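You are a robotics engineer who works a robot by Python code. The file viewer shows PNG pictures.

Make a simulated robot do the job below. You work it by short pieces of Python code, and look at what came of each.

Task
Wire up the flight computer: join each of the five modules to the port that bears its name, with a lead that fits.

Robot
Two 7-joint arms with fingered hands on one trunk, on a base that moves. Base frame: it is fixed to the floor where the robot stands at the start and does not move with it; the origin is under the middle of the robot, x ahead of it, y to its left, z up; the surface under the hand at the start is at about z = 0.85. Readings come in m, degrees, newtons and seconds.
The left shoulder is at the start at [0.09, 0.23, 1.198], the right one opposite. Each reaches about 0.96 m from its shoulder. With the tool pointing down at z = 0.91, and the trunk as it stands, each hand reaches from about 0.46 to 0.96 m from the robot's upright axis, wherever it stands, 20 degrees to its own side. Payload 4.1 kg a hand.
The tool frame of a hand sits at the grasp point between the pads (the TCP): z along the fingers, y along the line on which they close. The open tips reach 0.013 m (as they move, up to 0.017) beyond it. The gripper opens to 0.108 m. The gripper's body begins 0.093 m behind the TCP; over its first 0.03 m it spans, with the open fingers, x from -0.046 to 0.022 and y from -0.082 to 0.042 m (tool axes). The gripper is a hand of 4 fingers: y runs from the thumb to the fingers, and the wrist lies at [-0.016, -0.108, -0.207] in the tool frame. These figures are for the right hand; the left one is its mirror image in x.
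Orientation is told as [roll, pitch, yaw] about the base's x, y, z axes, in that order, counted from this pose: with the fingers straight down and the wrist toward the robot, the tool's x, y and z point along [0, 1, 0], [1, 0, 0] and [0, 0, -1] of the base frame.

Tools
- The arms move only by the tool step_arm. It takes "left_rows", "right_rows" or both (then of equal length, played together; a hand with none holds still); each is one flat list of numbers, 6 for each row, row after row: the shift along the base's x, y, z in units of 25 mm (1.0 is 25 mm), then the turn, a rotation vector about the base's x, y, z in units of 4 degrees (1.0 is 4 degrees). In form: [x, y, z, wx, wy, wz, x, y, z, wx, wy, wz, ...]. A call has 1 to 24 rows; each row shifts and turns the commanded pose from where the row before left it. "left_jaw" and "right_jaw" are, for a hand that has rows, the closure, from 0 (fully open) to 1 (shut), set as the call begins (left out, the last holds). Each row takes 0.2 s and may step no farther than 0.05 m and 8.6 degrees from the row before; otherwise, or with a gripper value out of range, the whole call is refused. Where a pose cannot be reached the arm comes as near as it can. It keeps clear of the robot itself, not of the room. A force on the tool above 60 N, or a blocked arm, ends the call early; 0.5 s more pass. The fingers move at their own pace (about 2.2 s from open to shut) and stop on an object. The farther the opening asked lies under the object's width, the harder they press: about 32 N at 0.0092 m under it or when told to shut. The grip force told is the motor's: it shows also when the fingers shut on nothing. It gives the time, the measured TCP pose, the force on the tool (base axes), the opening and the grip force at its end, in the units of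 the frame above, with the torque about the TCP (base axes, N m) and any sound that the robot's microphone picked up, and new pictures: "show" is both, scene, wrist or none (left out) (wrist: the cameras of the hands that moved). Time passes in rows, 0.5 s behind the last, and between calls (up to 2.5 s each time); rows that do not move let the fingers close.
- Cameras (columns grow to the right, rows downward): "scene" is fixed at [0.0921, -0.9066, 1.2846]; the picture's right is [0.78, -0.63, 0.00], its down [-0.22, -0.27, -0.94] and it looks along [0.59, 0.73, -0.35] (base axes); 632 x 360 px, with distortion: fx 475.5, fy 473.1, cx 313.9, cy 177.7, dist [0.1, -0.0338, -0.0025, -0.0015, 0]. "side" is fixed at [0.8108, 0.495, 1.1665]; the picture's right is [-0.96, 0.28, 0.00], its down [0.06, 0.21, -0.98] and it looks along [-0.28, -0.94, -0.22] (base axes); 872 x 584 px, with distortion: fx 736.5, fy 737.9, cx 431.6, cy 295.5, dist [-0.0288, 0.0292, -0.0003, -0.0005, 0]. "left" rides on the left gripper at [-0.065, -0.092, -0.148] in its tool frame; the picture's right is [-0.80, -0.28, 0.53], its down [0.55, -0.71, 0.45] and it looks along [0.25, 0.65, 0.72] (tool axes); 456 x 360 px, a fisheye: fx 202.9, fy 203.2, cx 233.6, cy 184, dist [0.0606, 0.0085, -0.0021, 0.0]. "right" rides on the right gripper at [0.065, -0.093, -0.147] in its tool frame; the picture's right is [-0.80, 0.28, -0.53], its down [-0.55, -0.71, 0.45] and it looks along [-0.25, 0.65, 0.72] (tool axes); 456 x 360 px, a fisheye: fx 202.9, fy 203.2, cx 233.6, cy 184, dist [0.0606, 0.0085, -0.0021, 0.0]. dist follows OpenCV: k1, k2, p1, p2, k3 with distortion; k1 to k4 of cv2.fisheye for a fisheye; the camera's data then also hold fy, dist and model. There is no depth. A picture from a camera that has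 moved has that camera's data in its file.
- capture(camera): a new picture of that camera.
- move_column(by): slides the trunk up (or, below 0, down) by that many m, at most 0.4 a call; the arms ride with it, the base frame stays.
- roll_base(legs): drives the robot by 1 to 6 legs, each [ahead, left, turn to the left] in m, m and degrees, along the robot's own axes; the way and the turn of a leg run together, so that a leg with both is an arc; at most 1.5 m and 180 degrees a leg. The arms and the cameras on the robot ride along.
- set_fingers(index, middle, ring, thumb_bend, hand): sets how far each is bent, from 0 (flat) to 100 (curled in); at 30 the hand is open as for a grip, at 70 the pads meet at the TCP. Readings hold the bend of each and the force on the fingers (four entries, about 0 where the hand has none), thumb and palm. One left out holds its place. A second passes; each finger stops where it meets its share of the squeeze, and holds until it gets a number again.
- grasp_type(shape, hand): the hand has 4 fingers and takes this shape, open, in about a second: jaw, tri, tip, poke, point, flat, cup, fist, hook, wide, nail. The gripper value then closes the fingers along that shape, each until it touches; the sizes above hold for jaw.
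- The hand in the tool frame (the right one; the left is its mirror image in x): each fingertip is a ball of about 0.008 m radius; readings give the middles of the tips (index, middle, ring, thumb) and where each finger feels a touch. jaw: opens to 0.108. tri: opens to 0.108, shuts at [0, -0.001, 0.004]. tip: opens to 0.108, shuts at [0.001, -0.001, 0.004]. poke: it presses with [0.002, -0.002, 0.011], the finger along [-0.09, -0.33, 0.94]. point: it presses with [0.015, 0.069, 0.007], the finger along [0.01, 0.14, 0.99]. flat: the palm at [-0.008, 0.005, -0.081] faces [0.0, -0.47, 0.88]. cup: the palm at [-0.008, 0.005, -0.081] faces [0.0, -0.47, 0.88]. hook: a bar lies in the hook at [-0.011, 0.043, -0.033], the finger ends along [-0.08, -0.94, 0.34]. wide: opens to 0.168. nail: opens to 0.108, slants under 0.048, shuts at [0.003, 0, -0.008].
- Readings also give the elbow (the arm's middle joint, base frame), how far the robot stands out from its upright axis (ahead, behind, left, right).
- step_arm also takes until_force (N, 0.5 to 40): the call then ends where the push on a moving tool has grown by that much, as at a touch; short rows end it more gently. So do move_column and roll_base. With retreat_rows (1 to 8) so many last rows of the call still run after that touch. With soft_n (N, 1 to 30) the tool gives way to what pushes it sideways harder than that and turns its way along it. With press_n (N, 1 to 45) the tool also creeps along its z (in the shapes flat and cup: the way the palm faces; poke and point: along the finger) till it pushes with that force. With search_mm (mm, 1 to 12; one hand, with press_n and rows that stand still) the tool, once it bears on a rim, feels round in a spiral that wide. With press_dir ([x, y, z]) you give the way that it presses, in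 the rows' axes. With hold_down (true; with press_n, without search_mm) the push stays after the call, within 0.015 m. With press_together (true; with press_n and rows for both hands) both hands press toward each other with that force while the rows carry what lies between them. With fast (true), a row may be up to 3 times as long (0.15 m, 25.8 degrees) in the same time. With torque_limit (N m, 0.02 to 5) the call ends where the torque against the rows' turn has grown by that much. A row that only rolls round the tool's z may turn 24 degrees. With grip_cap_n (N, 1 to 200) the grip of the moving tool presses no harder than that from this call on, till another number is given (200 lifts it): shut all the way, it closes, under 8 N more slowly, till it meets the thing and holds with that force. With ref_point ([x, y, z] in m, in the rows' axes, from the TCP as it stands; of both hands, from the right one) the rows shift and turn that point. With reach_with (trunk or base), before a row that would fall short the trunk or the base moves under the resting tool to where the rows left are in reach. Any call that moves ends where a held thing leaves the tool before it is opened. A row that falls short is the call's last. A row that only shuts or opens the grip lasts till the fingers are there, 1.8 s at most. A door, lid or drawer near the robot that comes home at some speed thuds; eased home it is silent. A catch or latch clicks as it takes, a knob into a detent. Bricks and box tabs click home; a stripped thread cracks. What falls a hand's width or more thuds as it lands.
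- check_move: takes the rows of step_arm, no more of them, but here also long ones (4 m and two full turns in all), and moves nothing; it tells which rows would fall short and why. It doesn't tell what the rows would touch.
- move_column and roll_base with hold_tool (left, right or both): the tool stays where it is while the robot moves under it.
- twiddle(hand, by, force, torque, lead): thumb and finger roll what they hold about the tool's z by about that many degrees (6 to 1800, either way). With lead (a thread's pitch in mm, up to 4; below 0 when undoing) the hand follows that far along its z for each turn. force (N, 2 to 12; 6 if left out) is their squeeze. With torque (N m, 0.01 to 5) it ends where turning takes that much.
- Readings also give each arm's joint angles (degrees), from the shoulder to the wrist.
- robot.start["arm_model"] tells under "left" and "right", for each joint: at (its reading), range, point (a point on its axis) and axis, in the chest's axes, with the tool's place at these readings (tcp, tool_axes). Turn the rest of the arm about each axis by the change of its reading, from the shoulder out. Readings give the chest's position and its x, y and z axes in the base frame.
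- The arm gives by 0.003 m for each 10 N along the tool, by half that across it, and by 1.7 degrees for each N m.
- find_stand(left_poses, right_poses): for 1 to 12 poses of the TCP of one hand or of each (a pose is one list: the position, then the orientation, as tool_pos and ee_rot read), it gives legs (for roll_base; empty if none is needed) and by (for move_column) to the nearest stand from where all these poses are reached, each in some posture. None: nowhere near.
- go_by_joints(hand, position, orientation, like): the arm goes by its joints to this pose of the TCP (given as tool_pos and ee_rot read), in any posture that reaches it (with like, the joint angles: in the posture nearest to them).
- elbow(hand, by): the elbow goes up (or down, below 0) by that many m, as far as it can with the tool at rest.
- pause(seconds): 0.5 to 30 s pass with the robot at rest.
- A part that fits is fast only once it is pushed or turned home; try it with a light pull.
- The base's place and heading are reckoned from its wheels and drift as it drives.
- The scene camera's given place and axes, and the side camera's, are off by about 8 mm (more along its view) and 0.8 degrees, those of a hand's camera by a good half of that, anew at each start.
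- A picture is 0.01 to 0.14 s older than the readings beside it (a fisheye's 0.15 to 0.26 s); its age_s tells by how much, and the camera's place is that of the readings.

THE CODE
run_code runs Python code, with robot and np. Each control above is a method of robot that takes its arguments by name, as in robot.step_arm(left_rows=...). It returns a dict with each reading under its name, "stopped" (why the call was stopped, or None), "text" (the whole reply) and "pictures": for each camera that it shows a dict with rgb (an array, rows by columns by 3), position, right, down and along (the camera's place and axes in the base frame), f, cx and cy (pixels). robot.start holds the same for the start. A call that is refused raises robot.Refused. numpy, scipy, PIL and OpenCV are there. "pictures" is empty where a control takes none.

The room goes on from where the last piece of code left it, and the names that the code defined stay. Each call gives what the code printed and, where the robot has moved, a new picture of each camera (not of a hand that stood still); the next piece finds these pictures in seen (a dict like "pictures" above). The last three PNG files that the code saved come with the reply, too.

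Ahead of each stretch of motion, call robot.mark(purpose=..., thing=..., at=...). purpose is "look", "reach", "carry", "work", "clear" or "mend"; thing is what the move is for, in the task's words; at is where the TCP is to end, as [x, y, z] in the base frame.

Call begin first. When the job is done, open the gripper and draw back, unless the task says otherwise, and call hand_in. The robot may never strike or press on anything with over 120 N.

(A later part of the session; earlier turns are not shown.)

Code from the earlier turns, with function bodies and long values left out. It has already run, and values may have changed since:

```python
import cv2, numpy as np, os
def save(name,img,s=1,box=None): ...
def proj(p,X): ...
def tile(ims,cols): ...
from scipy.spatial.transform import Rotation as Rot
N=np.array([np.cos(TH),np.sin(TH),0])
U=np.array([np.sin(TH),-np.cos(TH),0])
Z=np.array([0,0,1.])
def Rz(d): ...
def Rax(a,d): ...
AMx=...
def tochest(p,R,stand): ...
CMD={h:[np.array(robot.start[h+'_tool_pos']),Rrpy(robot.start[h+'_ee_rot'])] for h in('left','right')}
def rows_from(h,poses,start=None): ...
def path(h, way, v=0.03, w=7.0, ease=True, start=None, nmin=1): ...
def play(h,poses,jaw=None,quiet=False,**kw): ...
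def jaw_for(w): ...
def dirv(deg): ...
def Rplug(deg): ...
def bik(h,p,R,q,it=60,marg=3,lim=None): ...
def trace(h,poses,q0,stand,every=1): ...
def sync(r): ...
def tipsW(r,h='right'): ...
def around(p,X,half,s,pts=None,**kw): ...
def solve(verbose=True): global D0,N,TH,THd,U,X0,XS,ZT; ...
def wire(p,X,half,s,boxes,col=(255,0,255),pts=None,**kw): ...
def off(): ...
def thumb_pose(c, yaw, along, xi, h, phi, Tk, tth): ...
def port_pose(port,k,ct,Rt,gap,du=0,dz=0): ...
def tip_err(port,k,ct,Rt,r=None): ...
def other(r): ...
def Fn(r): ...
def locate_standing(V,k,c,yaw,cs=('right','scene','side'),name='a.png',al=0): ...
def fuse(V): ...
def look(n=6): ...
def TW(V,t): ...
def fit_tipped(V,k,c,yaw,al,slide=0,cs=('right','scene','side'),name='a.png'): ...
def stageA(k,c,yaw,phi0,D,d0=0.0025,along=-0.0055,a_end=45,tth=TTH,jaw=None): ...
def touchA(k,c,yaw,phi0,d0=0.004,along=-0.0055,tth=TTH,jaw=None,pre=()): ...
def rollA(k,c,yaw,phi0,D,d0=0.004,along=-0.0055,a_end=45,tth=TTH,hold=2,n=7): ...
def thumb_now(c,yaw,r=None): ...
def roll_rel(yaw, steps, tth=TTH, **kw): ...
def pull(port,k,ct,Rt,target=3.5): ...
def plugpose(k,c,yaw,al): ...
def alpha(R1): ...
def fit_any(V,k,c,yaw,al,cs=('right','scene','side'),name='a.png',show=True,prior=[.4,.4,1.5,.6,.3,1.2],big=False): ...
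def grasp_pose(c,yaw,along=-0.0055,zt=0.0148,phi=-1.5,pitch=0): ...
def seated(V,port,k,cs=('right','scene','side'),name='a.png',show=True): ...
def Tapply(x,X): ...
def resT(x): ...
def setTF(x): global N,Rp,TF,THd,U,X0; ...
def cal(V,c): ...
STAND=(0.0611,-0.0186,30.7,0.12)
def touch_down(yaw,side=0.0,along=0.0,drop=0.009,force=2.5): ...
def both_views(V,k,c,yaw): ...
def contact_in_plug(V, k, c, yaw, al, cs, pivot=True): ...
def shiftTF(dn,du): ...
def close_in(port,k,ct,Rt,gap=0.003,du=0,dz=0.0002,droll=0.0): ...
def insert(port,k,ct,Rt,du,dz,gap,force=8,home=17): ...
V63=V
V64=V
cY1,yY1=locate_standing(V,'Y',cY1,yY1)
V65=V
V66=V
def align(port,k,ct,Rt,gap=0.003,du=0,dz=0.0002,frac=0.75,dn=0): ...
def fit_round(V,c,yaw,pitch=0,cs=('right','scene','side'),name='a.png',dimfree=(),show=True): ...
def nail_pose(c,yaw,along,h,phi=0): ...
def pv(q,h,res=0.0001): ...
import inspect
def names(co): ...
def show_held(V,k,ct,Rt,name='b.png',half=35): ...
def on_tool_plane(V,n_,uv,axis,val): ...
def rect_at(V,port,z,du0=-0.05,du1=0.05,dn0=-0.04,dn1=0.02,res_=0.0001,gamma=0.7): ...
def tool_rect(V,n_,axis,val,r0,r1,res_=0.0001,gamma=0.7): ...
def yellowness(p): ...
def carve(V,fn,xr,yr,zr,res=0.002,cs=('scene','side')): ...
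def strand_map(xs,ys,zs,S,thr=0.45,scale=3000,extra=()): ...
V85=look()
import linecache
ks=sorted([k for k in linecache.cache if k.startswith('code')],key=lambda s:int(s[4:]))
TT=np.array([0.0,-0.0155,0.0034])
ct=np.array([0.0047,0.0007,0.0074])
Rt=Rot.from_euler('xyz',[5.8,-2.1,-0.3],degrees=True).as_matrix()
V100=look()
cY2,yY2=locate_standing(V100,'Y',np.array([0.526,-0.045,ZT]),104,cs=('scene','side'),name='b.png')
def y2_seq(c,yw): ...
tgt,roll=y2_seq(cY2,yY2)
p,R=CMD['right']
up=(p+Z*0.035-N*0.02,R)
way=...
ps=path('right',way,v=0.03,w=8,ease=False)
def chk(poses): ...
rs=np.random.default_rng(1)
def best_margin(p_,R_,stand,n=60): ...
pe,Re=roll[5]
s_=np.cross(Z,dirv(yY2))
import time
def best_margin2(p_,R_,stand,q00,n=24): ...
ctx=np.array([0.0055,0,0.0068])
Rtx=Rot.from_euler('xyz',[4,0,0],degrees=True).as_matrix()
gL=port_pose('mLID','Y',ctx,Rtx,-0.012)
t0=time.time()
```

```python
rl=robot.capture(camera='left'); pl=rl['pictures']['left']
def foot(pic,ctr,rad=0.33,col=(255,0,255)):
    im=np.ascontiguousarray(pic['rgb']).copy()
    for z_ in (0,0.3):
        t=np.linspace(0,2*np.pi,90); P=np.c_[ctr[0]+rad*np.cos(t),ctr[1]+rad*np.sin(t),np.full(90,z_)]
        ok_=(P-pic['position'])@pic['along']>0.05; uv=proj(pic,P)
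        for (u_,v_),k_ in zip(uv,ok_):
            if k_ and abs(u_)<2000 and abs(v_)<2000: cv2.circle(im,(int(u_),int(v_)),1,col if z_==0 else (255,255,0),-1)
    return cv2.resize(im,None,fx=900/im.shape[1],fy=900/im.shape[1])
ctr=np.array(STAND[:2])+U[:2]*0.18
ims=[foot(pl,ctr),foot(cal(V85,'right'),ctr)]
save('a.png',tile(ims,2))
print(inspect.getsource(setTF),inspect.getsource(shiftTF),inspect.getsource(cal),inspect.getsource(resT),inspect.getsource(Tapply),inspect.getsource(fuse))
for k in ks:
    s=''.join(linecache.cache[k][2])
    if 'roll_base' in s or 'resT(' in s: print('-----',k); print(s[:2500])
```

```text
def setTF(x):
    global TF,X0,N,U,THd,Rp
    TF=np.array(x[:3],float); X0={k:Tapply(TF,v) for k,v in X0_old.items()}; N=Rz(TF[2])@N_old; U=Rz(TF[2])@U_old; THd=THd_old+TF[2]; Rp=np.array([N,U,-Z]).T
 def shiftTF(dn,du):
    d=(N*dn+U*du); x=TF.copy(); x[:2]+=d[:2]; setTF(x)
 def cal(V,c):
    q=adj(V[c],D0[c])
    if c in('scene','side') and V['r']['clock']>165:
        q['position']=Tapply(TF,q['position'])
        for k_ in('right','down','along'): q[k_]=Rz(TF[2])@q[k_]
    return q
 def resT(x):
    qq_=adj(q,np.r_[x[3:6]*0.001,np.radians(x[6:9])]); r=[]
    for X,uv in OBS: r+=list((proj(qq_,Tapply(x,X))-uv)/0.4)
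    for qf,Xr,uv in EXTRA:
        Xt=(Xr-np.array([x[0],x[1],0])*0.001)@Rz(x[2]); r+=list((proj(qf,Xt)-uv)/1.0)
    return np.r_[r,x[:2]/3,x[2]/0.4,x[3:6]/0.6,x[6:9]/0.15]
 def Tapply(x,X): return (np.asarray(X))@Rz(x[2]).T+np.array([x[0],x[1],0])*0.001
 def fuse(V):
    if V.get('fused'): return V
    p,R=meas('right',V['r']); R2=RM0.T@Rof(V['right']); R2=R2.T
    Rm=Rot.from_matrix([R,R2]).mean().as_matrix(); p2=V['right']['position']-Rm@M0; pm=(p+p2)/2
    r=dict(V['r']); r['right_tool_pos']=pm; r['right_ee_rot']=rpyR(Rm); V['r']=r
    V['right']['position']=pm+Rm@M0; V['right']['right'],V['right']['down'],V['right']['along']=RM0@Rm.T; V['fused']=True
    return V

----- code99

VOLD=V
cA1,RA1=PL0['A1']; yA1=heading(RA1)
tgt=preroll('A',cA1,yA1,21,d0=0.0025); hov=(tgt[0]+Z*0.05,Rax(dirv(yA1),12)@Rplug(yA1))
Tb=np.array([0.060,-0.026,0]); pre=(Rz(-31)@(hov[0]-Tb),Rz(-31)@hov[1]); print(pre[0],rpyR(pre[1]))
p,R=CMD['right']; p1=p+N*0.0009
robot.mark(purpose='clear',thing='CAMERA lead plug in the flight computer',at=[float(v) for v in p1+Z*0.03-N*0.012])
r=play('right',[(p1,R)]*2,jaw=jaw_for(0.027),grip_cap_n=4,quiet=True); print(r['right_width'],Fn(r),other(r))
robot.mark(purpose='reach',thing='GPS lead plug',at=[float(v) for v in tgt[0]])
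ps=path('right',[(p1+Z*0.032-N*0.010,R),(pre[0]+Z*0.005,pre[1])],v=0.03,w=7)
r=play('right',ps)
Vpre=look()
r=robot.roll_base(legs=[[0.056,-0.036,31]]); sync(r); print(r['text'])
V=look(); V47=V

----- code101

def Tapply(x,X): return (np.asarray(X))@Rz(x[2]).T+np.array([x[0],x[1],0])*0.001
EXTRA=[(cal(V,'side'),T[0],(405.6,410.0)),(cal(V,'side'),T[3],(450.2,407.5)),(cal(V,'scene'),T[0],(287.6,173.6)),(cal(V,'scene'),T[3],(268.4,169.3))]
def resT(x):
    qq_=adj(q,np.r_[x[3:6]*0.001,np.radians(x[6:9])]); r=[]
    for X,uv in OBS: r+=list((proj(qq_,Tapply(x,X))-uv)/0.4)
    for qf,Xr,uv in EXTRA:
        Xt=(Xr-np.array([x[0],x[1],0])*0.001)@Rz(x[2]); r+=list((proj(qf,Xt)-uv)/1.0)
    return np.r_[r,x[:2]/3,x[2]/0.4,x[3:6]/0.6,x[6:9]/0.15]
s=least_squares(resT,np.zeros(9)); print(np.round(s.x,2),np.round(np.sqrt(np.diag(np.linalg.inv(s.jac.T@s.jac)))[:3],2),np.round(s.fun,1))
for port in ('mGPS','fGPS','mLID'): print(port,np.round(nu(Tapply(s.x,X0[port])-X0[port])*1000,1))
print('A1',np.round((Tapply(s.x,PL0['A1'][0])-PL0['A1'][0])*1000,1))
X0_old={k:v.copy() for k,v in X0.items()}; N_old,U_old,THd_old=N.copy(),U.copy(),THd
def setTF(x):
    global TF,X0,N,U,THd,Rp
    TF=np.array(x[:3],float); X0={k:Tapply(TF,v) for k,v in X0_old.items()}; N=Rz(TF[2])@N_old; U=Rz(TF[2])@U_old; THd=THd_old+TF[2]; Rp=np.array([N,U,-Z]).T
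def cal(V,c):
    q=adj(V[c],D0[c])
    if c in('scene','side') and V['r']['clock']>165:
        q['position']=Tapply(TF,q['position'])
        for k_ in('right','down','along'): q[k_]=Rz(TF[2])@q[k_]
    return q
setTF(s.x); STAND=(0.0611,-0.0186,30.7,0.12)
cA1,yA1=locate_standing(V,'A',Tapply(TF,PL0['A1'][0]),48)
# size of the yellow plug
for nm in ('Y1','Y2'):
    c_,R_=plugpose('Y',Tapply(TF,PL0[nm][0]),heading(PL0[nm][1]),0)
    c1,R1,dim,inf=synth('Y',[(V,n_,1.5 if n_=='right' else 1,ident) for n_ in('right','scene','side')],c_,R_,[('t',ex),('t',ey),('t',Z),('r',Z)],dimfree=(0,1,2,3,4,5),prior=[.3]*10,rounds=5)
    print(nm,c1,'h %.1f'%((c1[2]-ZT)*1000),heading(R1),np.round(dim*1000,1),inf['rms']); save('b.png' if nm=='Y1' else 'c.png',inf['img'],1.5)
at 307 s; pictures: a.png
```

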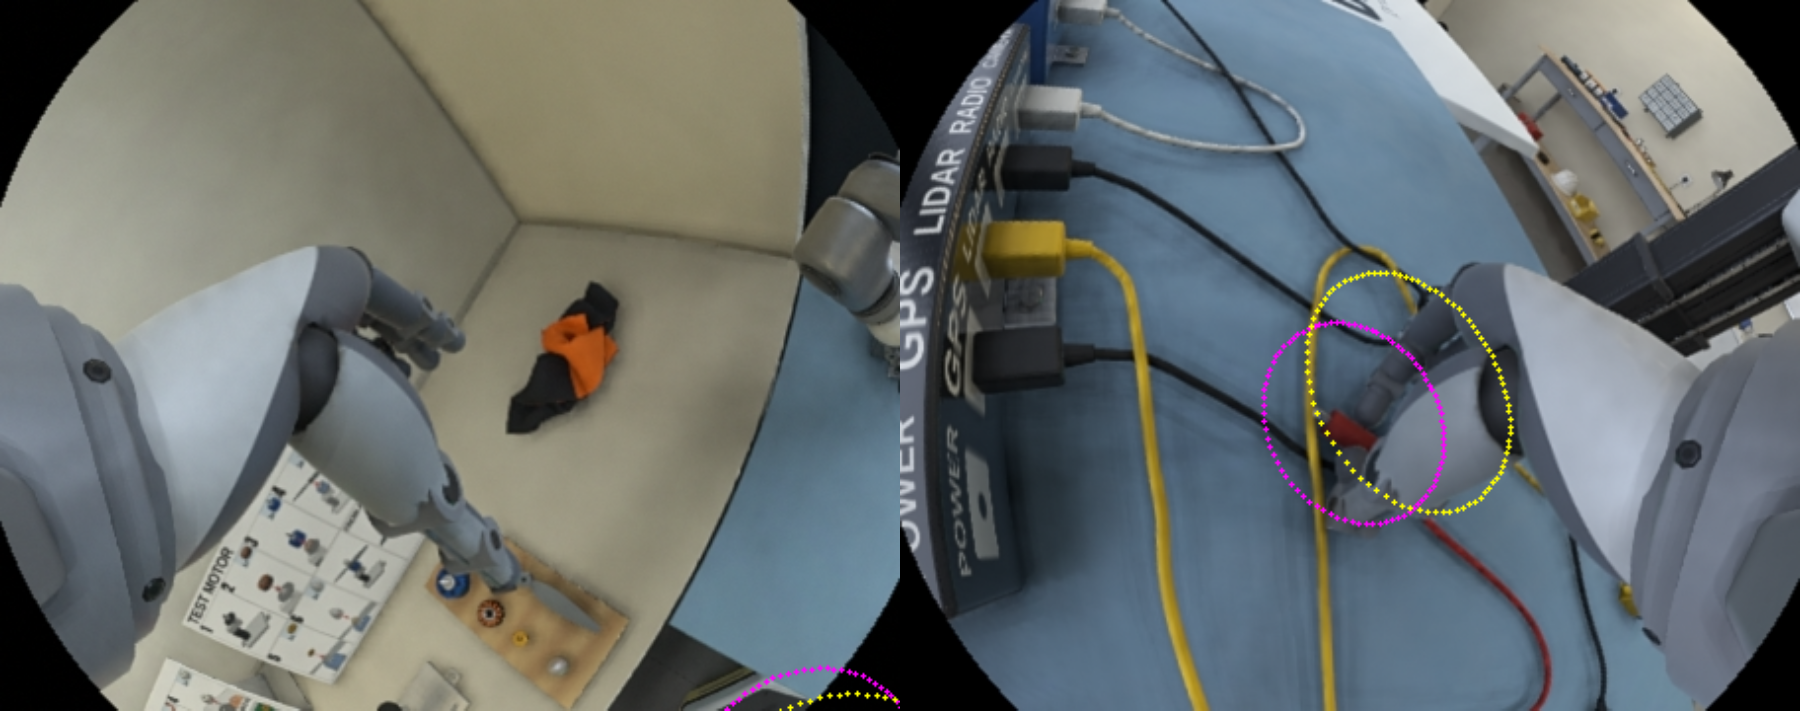

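```python
SU=0.18
ST2=(STAND[0]+U[0]*SU,STAND[1]+U[1]*SU,STAND[2],STAND[3])
p,R=CMD['right']; p1=p+N*0.0007
up1=(p1+Z*0.014-N*0.003,R); up2=(p1+Z*0.04-N*0.022,R)
P1=(np.array([0.68,0.03,0.945]),Rax(dirv(50),8)@Rplug(50))
psA=path('right',[up1],v=0.008,ease=False,start=(p1,R))+path('right',[up2,P1],v=0.028,w=7.5,start=up1)
q_=trace('right',psA,V100['r']['right_joint angles'],STAND,every=3); print(len(psA))
P2=(P1[0]+U*SU,P1[1])
psB=path('right',[(tgt[0]+Z*0.025,tgt[1])],v=0.028,w=7.5,ease=False,start=P2); psB+=path('right',[tgt],v=0.009,start=psB[-1])
q_=trace('right',psB+roll,q_,ST2,every=2)
hd=np.degrees(np.arctan2(V100['r']['chest axes'][0][1],V100['r']['chest axes'][0][0])); leg=Rz(-30.7)@(U*SU); print(hd,leg)
print([k for k in V100['r'] if not k.startswith(('left','right'))])
```

```text
0 [ 0.855 -0.098  0.899] [   2.   -6. -116.] [ 71.  39. -98.  23. -92. 103. -38.] e0 m12 elbow [ 0.49 -0.4   1.22]
3 [ 0.831 -0.085  0.933] [   1.   -5. -113.] [  77.   47. -102.   41.  -87.  103.  -29.] e0 m12 elbow [ 0.49 -0.43  1.27]
6 [ 0.786 -0.05   0.936] [ -1.  -2. -91.] [  82.   53. -106.   66.  -90.   94.  -30.] e0 m21 elbow [ 0.47 -0.45  1.31]
9 [ 0.74  -0.016  0.94 ] [ -2.   3. -69.] [  85.   56. -106.   84.  -98.   87.  -34.] e0 m28 elbow [ 0.47 -0.46  1.34]
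12 [0.695 0.019 0.944] [ -1.   7. -47.] [  86.   57. -104.   98. -106.   82.  -40.] e0 m33 elbow [ 0.46 -0.47  1.35]
15
0 [ 0.595 -0.122  0.94 ] [ -0.   9. -33.] [  85.   57. -102.  103. -112.   79.  -47.] e0 m36 elbow [ 0.38 -0.64  1.34]
2 [ 0.579 -0.101  0.929] [ -1.  10. -20.] [  84.   56. -101.  105. -116.   75.  -56.] e0 m39 elbow [ 0.39 -0.63  1.34]
4 [ 0.564 -0.08   0.918] [-1. 12. -6.] [  82.   55. -100.  105. -119.   71.  -66.] e0 m39 elbow [ 0.39 -0.63  1.33]
6 [ 0.548 -0.059  0.907] [-0. 13.  8.] [  81.   54.  -99.  105. -121.   66.  -77.] e0 m39 elbow [ 0.39 -0.62  1.31]
8 [ 0.54  -0.048  0.898] [ 0. 14. 15.] [  79.   53.  -97.  104. -121.   63.  -84.] e0 m40 elbow [ 0.39 -0.62  1.3 ]
10 [ 0.54  -0.048  0.884] [ 0. 14. 15.] [  77.   52.  -96.  103. -123.   63.  -84.] e0 m41 elbow [ 0.39 -0.62  1.29]
12 [ 0.54  -0.048  0.877] [ 0. 14. 15.] [  76.   52.  -96.  103. -124.   63.  -84.] e0 m40 elbow [ 0.39 -0.62  1.28]
14 [ 0.534 -0.05   0.872] [ 0. 15. 15.] [  75.   52.  -95.  103. -124.   63.  -84.] e0 m40 elbow [ 0.39 -0.62  1.28]
16 [ 0.521 -0.053  0.868] [ 0.  8. 15.] [  74.   50.  -96.  110. -135.   69.  -74.] e0 m29 elbow [ 0.4  -0.62  1.27]
18 [ 0.517 -0.054  0.864] [ 0. -6. 15.] [  75.   46. -102.  117. -152.   82.  -58.] e0 m12 elbow [ 0.41 -0.59  1.26]
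30.432136136060013 [-0.1491 -0.1009  0.    ]
['stopped', 'text', 'clock', 'trunk travel left (down, up)', 'robot x, y, heading', 'stands out', 'chest position', 'chest axes', 'pictures']
at 307 s; pictures: none, as the robot has not moved
```

```python
print(V100['r']['robot x, y, heading'])
r=play('right',[(p-N*0.0009,R)]*3,quiet=True); e=tip_err('mGPS','A',ct,Rt); print('pull',np.round(e*1000,1),Fn(r),other(r))
if e[0]>0.008:
    robot.mark(purpose='clear',thing='GPS lead plug in the GPS module',at=[round(float(x),4) for x in P1[0]])
    r=play('right',[(p1,R)]*2,jaw=jaw_for(0.025),grip_cap_n=4,quiet=True); print(r['right_width'],Fn(r),r['right_finger forces'],other(r))
    if r['right_width']>0.021:
        r=play('right',psA)
        V101=look()
        seated(V101,'mGPS','A',cs=('scene','side'),name='c.png')
```

```text
[0.0612, -0.0187, 30.6]
pull [ 9.4 -0.6 -0.9] [ 5.6 -0.3 -1.2] []
0.0202 [-0.3 -0.5 -1.1] [0.0, 0.1, 0.1, 0.0, 0.1, 0.0] []
at 309 s; pictures: scene, right, side
```

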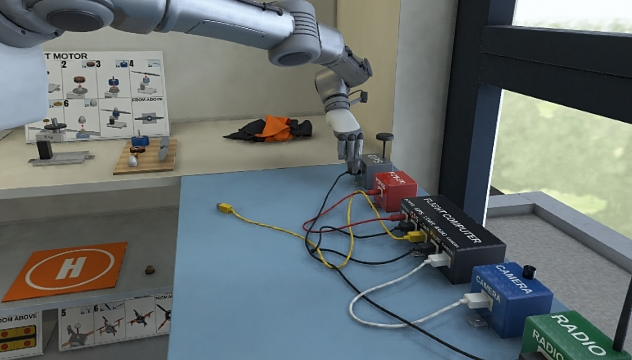

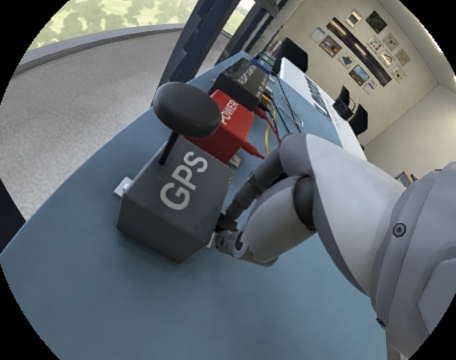

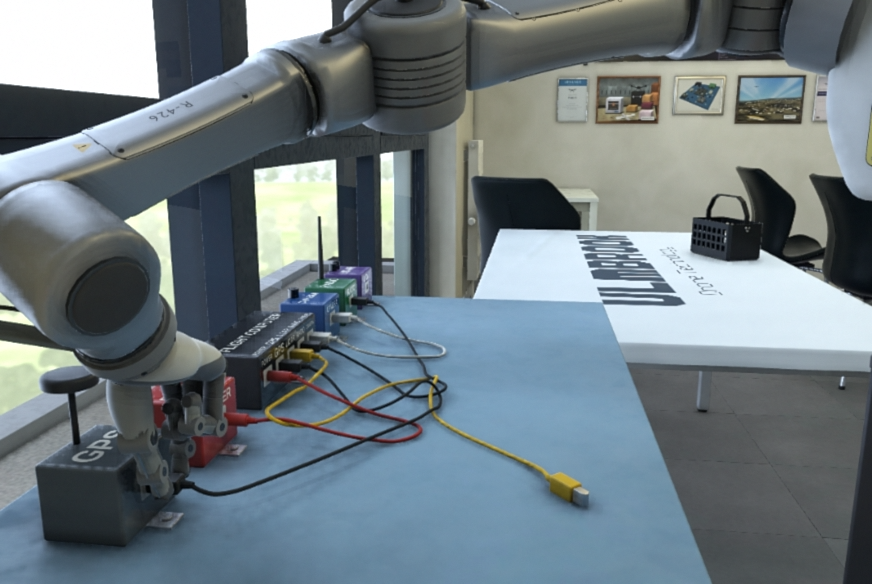

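```python
r=play('right',psA)
V101=look()
seated(V101,'mGPS','A',cs=('scene','side'),name='c.png')
cY2,yY2=locate_standing(V101,'Y',cY2,yY2,name='b.png'); both_views(V101,'Y',cY2,yY2)
if not r['stopped']:
    robot.mark(purpose='reach',thing='LIDAR lead plug',at=[round(float(x),4) for x in tgt[0]])
    r=robot.roll_base(legs=[[float(leg[0]),float(leg[1]),0]]); sync(r); print(r['text'][:1500])
    V102=look()
```

```text
t 313.2 stopped None | pos [0.6777, 0.0298, 0.9456] nu [ 0.6005 -0.3156  0.9456] rot [0.3, 8.1, -39.9] | err mm [-2.3 -0.2  0.6]
   F [0.3, 0.0, 0.3] T [0.0, 0.03, 0.03] w 0.0266 grip 0.1 ff [0.1, 0.0, 0.1, 0.0, 0.0, 0.0] tips [[0.0009, 0.0197, 0.0041], [-0.0104, -0.0037, -0.0504], [-0.0271, -0.0077, -0.0602], [0.0002, -0.0207, 0.0027]] q [78.2, 59.0, -91.6, 104.6, -114.4, 87.9, -43.3]
   extra {"right joints allow a turn about the tool's z of": [250.0, -90.0]}
mGPS gap -0.6 mm u,z [ 1.1 -0.5] angles [-0.  -0.1  1.5] rms 0.73 [0.15 0.21 0.12 0.23 0.13]
plug [ 0.5258 -0.0475  0.8579] yaw 104.4 [-0.08 -0.47 -0.05] rms 0.92 | tips (along, toward thumb, height) mm [[21.7, -178.0, 88.1], [53.5, -154.2, 95.2]]
('right',) [ 0.526  -0.0488  0.8579] yaw 104.2 rms 1.06 [[23.0, -178.2, 88.1], [54.8, -154.4, 95.2]]
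('scene', 'side') [ 0.5259 -0.0473  0.8579] yaw 104.5 rms 1.27 [[21.4, -177.9, 88.1], [53.3, -154.1, 95.2]]
clock: 315.3
left_tool_pos: [0.5836, 0.1199, 1.2844]
left_ee_rot: [0.2, 0.2, 30.5]
left_contact_force: [0.6, -0.3, 0.6]
left_wrist_torque: [0.01, 0.02, 0.01]
left_width: 0.1073
left_finger_force: 0.1
left_shape: jaw
left_bend: [30.0, 30.0, 30.0, 30.0]
left_finger forces: [0.0, 0.0, 0.0, 0.0, 0.0, 0.0]
left_fingertips: [[-0.0096, 0.0609, 0.0042], [0.0099, 0.0611, 0.004], [0.0278, 0.0617, 0.0001], [0.0065, -0.0605, 0.0022]]
left_joint angles: [115.5, 37.1, -87.0, 75.9, -93.7, 74.5, -114.6]
left_elbow: [0.2054, 0.268, 1.5047]
right_tool_pos: [0.5973, -0.1342, 0.9452]
right_ee_rot: [0.2, 8.2, -39.7]
right_contact_force: [-0.3, -0.1, -0.1]
right_wrist_torque: [0.0, 0.02, -0.01]
right_width: 0.0266
right_finger_force: 0.0
right_shape: tip
right_bend: [60.0, 93.0, 95.0, 60.0]
right_finger forces: [0.1, 0.1, 0.0, 0.1, 0.0, 0.1]
right_fingertips: [[0.0009, 0.0197, 0.0041], [-0.0104, -0.0037, -0.0504], [-0.0271, -0.0077, -0.0602], [0.0002, -0.0207, 0.0027]]
right_joint angles: [78.3, 58.8, -91.6, 104.3, -114.2, 87.9, -43.6]
right_elbow: [0.5586, -0.3929, 1.3171]
trunk travel left (down, up): [-0.799, 0.141]
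robot x, y, heading: [-0.0174, -0.1903, 30.3]
stands out: [0.756, 0.289, 0.353, 0.555]
chest position: [-0.0121, -0.183, 1.2915]
chest axes: [[0.8621, 0.5067, -0.0046], [-0.5067, 0.8621, 0.0012], [0.0046, 0.0013, 1.0]]
at 315 s; pictures: scene, right, left, side, c.png, b.png
```

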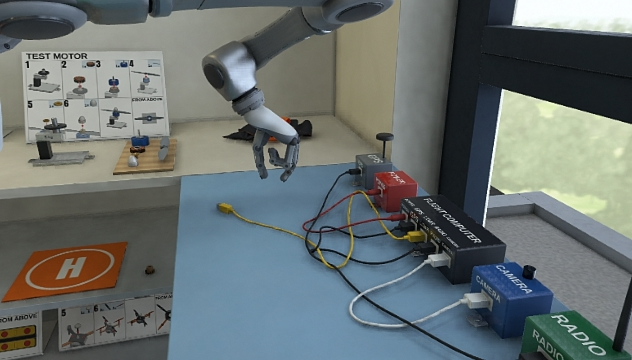

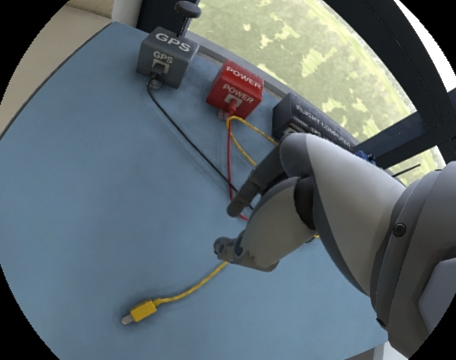

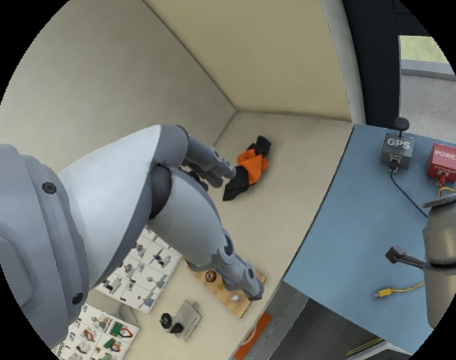

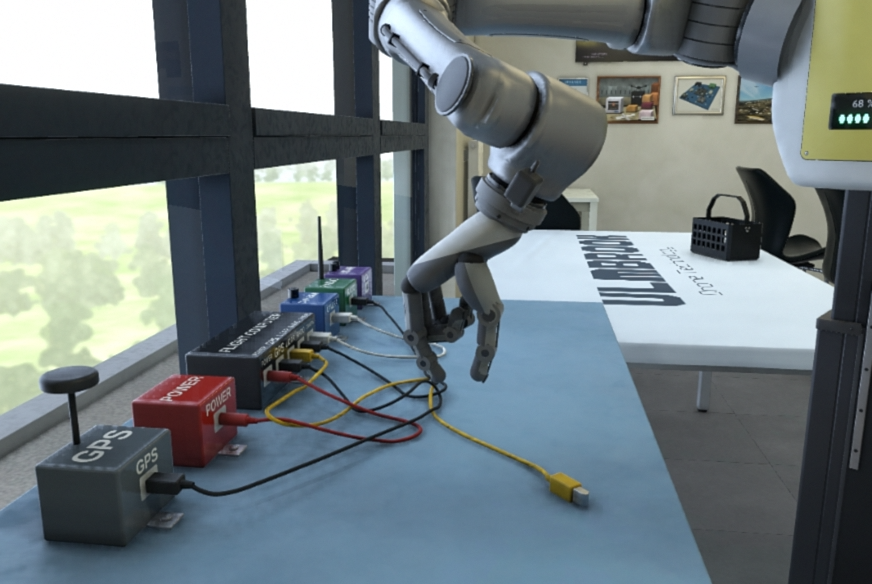

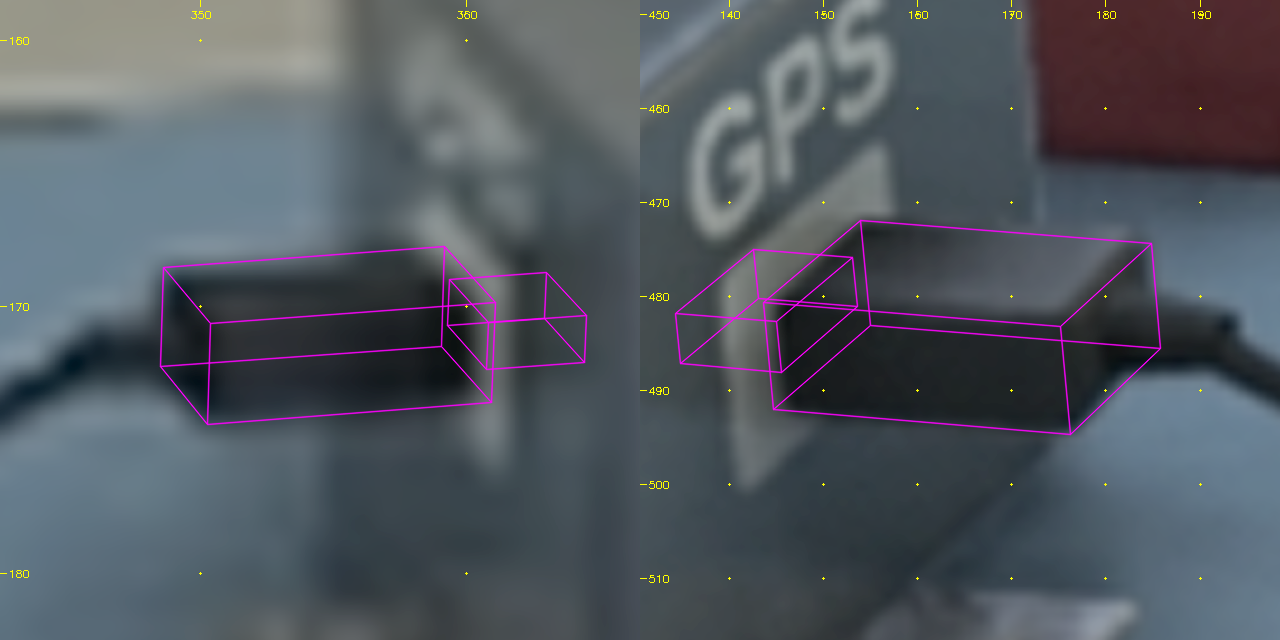

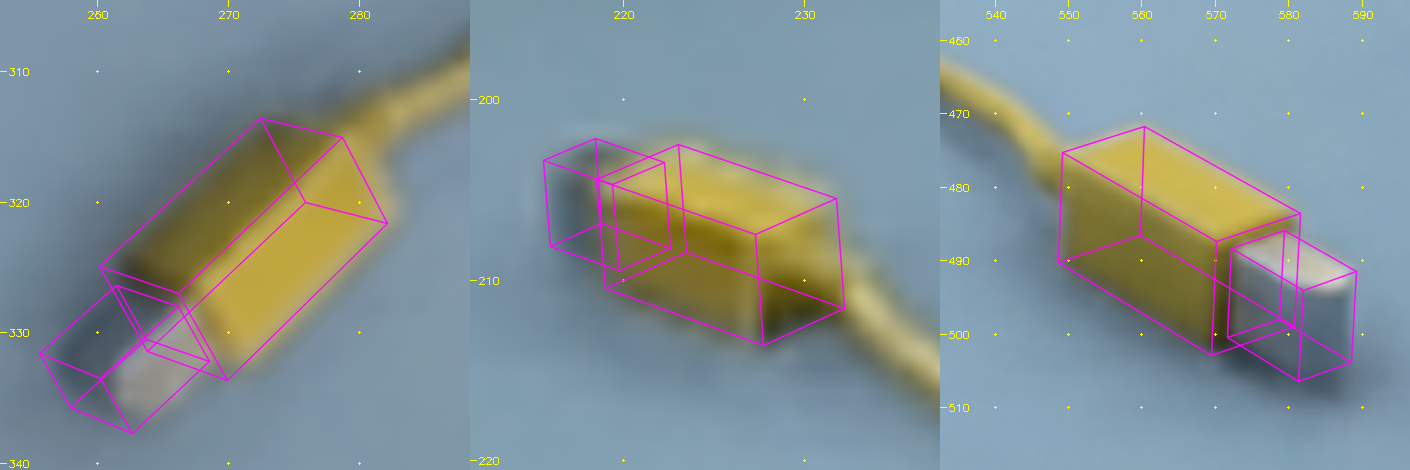

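```python
STAND=(-0.0174,-0.1903,30.4,0.12)
for V_ in (V101,V102): both_views(V_,'Y',cY2,yY2)
ims=[rect_at(V_,pt,ZT+0.002,-0.03,0.03,-0.035,0.01) for V_ in(V101,V102) for pt in('mGPS','mPOW')]
ims2=[]
for V_ in (V101,V102):
    T_=tipsW(V_['r'])
    for n_,h_ in(('side',50),('scene',24)):
        ims2.append(wire(cal(V_,n_),(T_[0]+T_[3])/2+Z*0.015,h_,450/(2*h_),[],gamma=0.75))
save('a.png',tile(ims,2))
def tips_img(V_,n_,h_):
    T_=tipsW(V_['r']); return around(cal(V_,n_),(T_[0]+T_[3])/2+Z*0.012,h_,450//(2*h_),pts=T_[[0,3]])
save('b.png',tile([tips_img(V_,n_,h_) for V_ in(V101,V102) for n_,h_ in(('side',45),('scene',22))],2))
```

```text
('right',) [ 0.526  -0.0488  0.8579] yaw 104.2 rms 1.06 [[-116.0, -59.2, 88.0], [-84.1, -35.4, 95.1]]
('scene', 'side') [ 0.5259 -0.0473  0.8579] yaw 104.5 rms 1.27 [[-117.5, -58.9, 88.0], [-85.7, -35.1, 95.1]]
('right',) [ 0.5262 -0.0478  0.8579] yaw 105.2 rms 0.94 [[-117.0, -58.8, 88.0], [-85.1, -34.9, 95.1]]
('scene', 'side') [ 0.5259 -0.0473  0.8579] yaw 104.4 rms 1.19 [[-117.5, -58.9, 88.0], [-85.6, -35.1, 95.1]]
at 315 s; pictures: a.png, b.png
```

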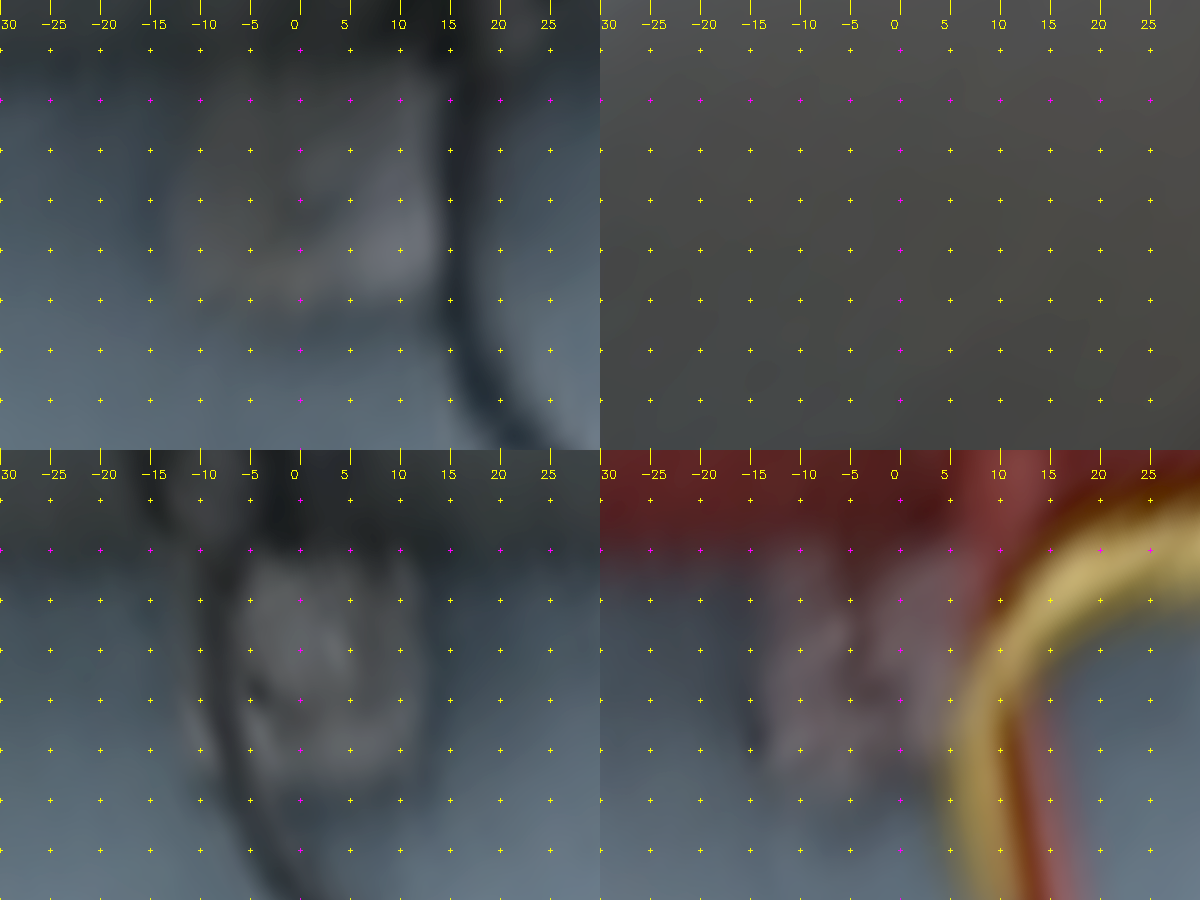

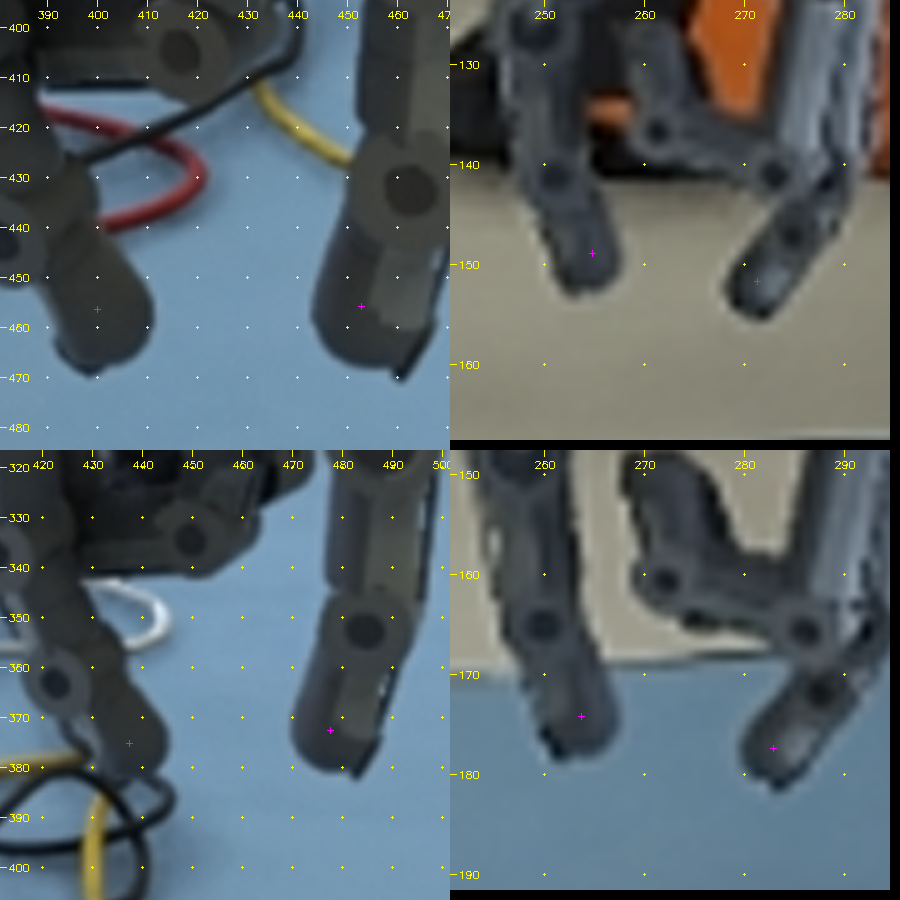

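```python
cY2=np.array([0.526,-0.0475,ZT+0.0073]); yY2=104.6
tgt,roll=y2_seq(cY2,yY2)
ps=path('right',[(tgt[0]+Z*0.025,tgt[1])],v=0.028,w=7.5,ease=False); ps+=path('right',[tgt],v=0.009,start=ps[-1]); print(len(ps))
r=play('right',ps+[ps[-1]],jaw=jaw_for(0.0138),grip_cap_n=4)
V103=look()
cY2,yY2=locate_standing(V103,'Y',cY2,yY2); cs_=both_views(V103,'Y',cY2,yY2)
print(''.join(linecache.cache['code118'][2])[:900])
print('reference:'); 
for V_ in (V63,V64,V65,V66): print(thumb_now(cY1,yY1,V_['r']),V_['r']['right_ee_rot'],V_['r'].get('right_touch'))
```

```text
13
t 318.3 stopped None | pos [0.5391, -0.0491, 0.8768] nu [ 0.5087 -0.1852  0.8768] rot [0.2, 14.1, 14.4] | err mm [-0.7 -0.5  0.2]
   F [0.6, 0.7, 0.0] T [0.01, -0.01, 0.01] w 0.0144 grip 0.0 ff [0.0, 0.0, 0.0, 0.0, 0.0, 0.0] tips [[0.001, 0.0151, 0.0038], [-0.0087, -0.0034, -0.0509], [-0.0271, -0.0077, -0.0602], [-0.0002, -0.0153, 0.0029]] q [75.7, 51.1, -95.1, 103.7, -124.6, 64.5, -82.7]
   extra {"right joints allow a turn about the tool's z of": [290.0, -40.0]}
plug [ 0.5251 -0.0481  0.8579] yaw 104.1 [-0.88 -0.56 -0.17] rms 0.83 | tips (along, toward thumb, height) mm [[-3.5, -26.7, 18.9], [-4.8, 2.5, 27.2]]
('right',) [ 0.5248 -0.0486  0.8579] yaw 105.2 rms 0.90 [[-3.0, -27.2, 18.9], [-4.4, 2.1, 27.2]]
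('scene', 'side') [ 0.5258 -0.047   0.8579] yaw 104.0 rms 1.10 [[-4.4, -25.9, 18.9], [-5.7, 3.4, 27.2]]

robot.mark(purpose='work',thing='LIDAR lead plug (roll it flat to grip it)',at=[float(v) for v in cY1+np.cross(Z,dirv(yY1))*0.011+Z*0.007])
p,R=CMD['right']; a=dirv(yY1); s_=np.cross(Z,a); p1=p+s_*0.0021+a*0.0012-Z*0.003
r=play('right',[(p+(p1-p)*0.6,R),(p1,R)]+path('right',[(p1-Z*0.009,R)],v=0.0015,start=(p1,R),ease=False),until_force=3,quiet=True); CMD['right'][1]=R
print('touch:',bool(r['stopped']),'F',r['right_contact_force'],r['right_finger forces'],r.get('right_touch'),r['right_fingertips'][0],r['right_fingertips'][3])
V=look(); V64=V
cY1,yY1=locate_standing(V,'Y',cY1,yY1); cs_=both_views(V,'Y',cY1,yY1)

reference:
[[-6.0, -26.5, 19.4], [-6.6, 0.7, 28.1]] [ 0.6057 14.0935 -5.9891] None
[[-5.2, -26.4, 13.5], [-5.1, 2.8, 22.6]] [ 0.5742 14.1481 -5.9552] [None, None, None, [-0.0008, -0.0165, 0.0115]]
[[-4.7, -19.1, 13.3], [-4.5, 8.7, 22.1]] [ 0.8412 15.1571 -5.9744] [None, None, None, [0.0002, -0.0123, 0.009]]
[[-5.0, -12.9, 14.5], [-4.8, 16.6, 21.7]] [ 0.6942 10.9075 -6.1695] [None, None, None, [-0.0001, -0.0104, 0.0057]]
at 318 s; pictures: scene, right, side, a.png
```

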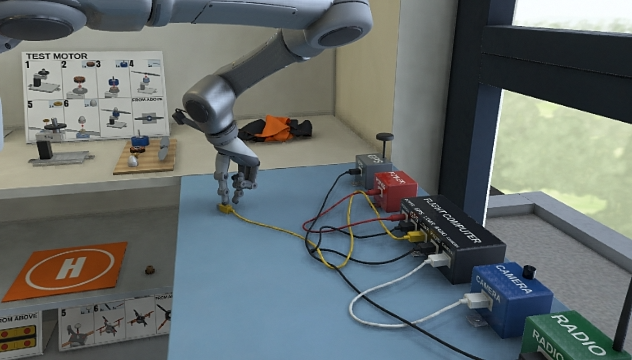

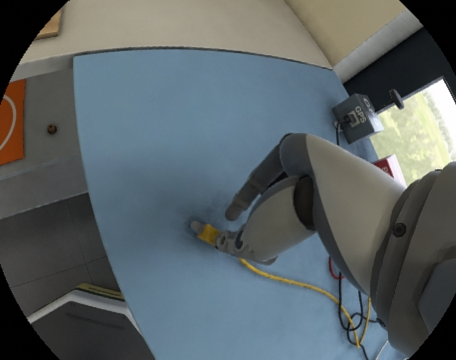

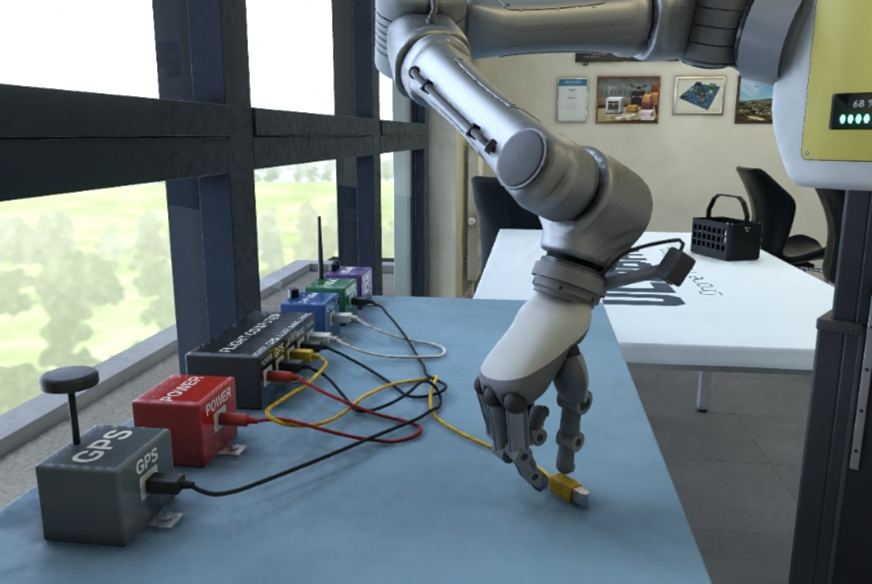

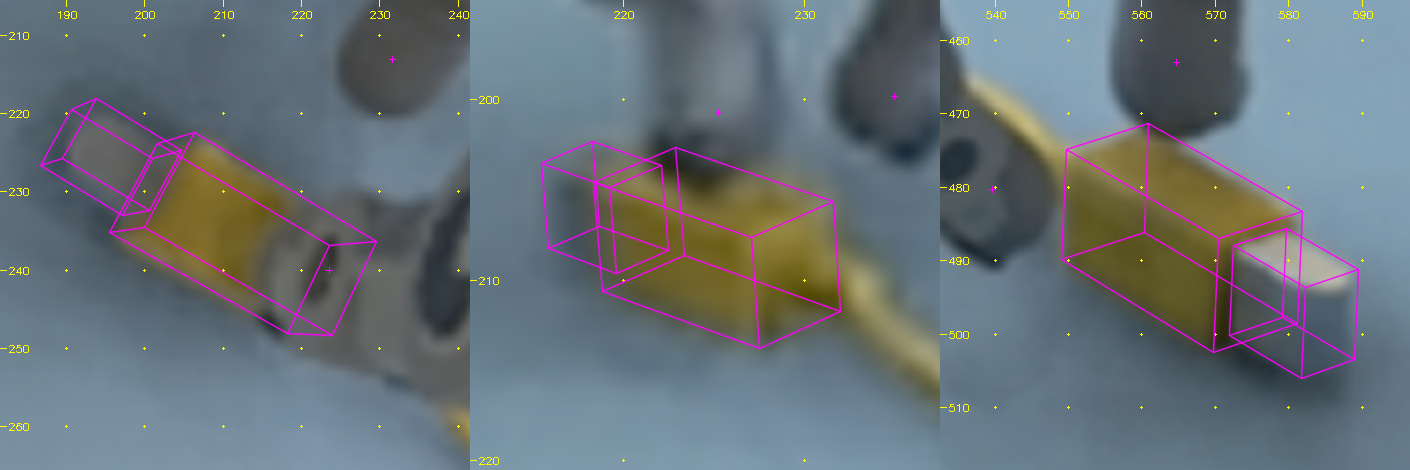

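```python
setTF(TF+np.array([-0.8,-1.0,0]))
cY2=cs_[0].copy(); yY2=104.6
r=touch_down(yY2,side=0.0005,drop=0.008,force=3.0)
V104=look()
cY2,yw_=locate_standing(V104,'Y',cY2,yY2); cs_=both_views(V104,'Y',cY2,yY2)
```

```text
touch: True F [0.1, -0.4, 0.6] [0.0, 0.0, 0.0, 0.0, 0.6, 0.0] [None, None, None, [-0.0014, -0.0154, 0.0119]] [0.001, 0.0151, 0.0038] [-0.0005, -0.0161, 0.0039]
plug [ 0.5248 -0.0487  0.8579] yaw 104.3 [-0.06 -0.12 -0.11] rms 0.79 | tips (along, toward thumb, height) mm [[-3.1, -26.5, 16.4], [-4.6, 3.7, 23.9]]
('right',) [ 0.5246 -0.0491  0.8579] yaw 104.1 rms 0.88 [[-2.8, -26.8, 16.4], [-4.2, 3.5, 23.9]]
('scene', 'side') [ 0.5252 -0.0481  0.8579] yaw 105.0 rms 1.11 [[-3.7, -25.9, 16.4], [-5.1, 4.4, 23.9]]
at 320 s; pictures: scene, right, side, a.png
```

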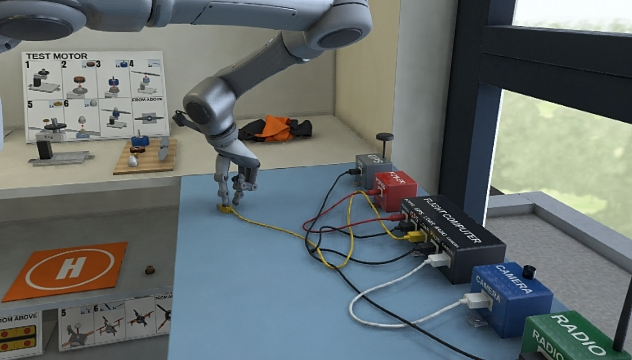

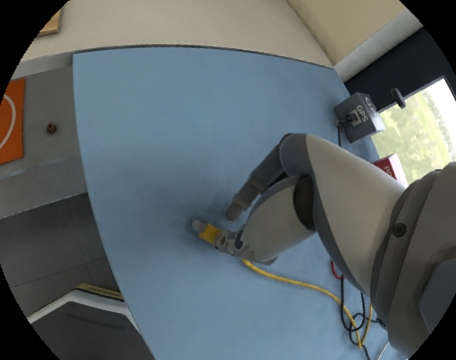

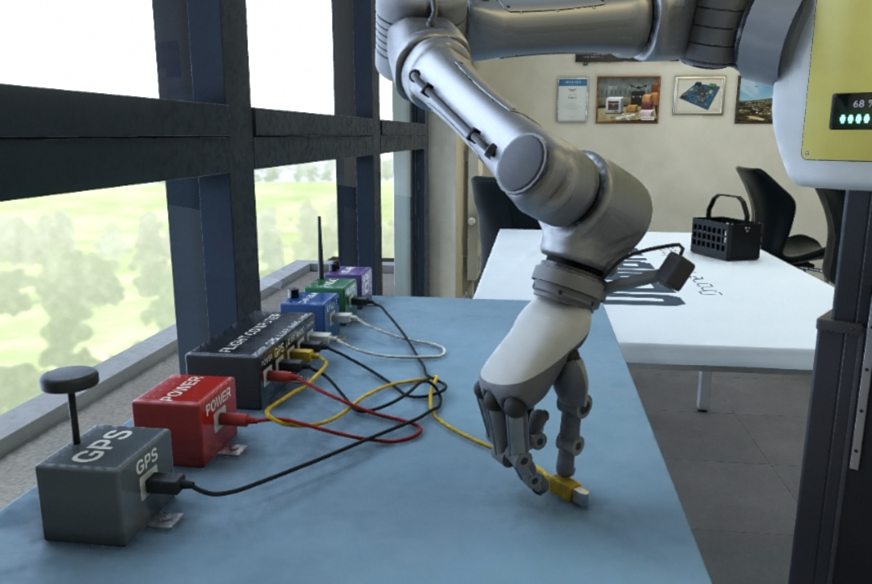

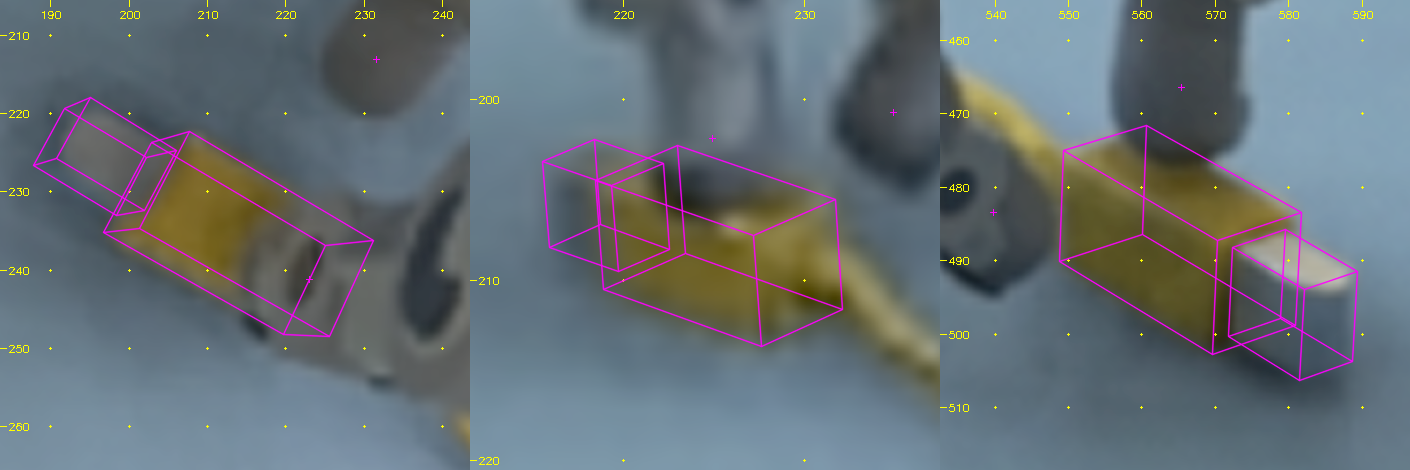

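```python
cY2h=cY2.copy(); yY2=104.4
robot.mark(purpose='work',thing='LIDAR lead plug (roll it flat to grip it)',at=[round(float(v),4) for v in cY2h+np.cross(Z,dirv(yY2))*0.011+Z*0.007])
r=roll_rel(yY2,[(0,-0.0005,0),(0.0001,-0.0008,0),(0.0012,-0.0009,0.3),(0.0028,-0.0009,0.6),(0.0044,-0.0008,0.9),(0.006,-0.0008,1.0)],press_n=4.8,press_dir=[0,0,-1])
V105=look()
print(thumb_now(cY2h,yY2))
c1,R1,al=fit_tipped(V105,'Y',cY2h,yY2,18,name='b.png')
contact_in_plug(V105,'Y',cY2h,yY2,al,('right','scene','side'))
print('reference'); contact_in_plug(V65,'Y',cY1,yY1,18,('right',)); contact_in_plug(V66,'Y',cY1,yY1,44,('right',));
```

```text
F [-0.6, -0.5, 5.6] [0.0, 0.1, 0.0, 0.0, 4.7, 0.0] [None, None, None, [0.0004, -0.0128, 0.0078]] [0.001, 0.0151, 0.0038] [0.0, -0.0162, 0.0027] [0.5, 15.0, 14.3] None []
[[-3.2, -21.3, 13.9], [-4.2, 8.6, 23.1]]
centre [ 0.5229 -0.0496  0.8605] h 9.8 yaw 107.4 alpha 23.5 pitch(up) -0.0 rms 0.82 tips in plug frame [[-4.0, -5.5, 22.9], [-3.5, 14.8, -0.9]]
('right', 'scene', 'side') alpha 23.3 yaw 107.1 tips [[-3.7, -5.0, 23.2], [-3.3, 15.3, -0.7]] contact [-3.   9.2 -1.2] rms 0.83
reference
('right',) alpha 22.2 yaw 85.5 tips [[-5.6, -5.0, 22.7], [-4.6, 13.8, 0.3]] contact [-4.6  7.5 -1.1] rms 0.96
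('right',) alpha 37.5 yaw 86.1 tips [[-5.4, -7.7, 17.8], [-4.1, 15.9, -1.2]] contact [-4.5  9.8  0.5] rms 0.93
at 322 s; pictures: scene, right, side, b.png
```

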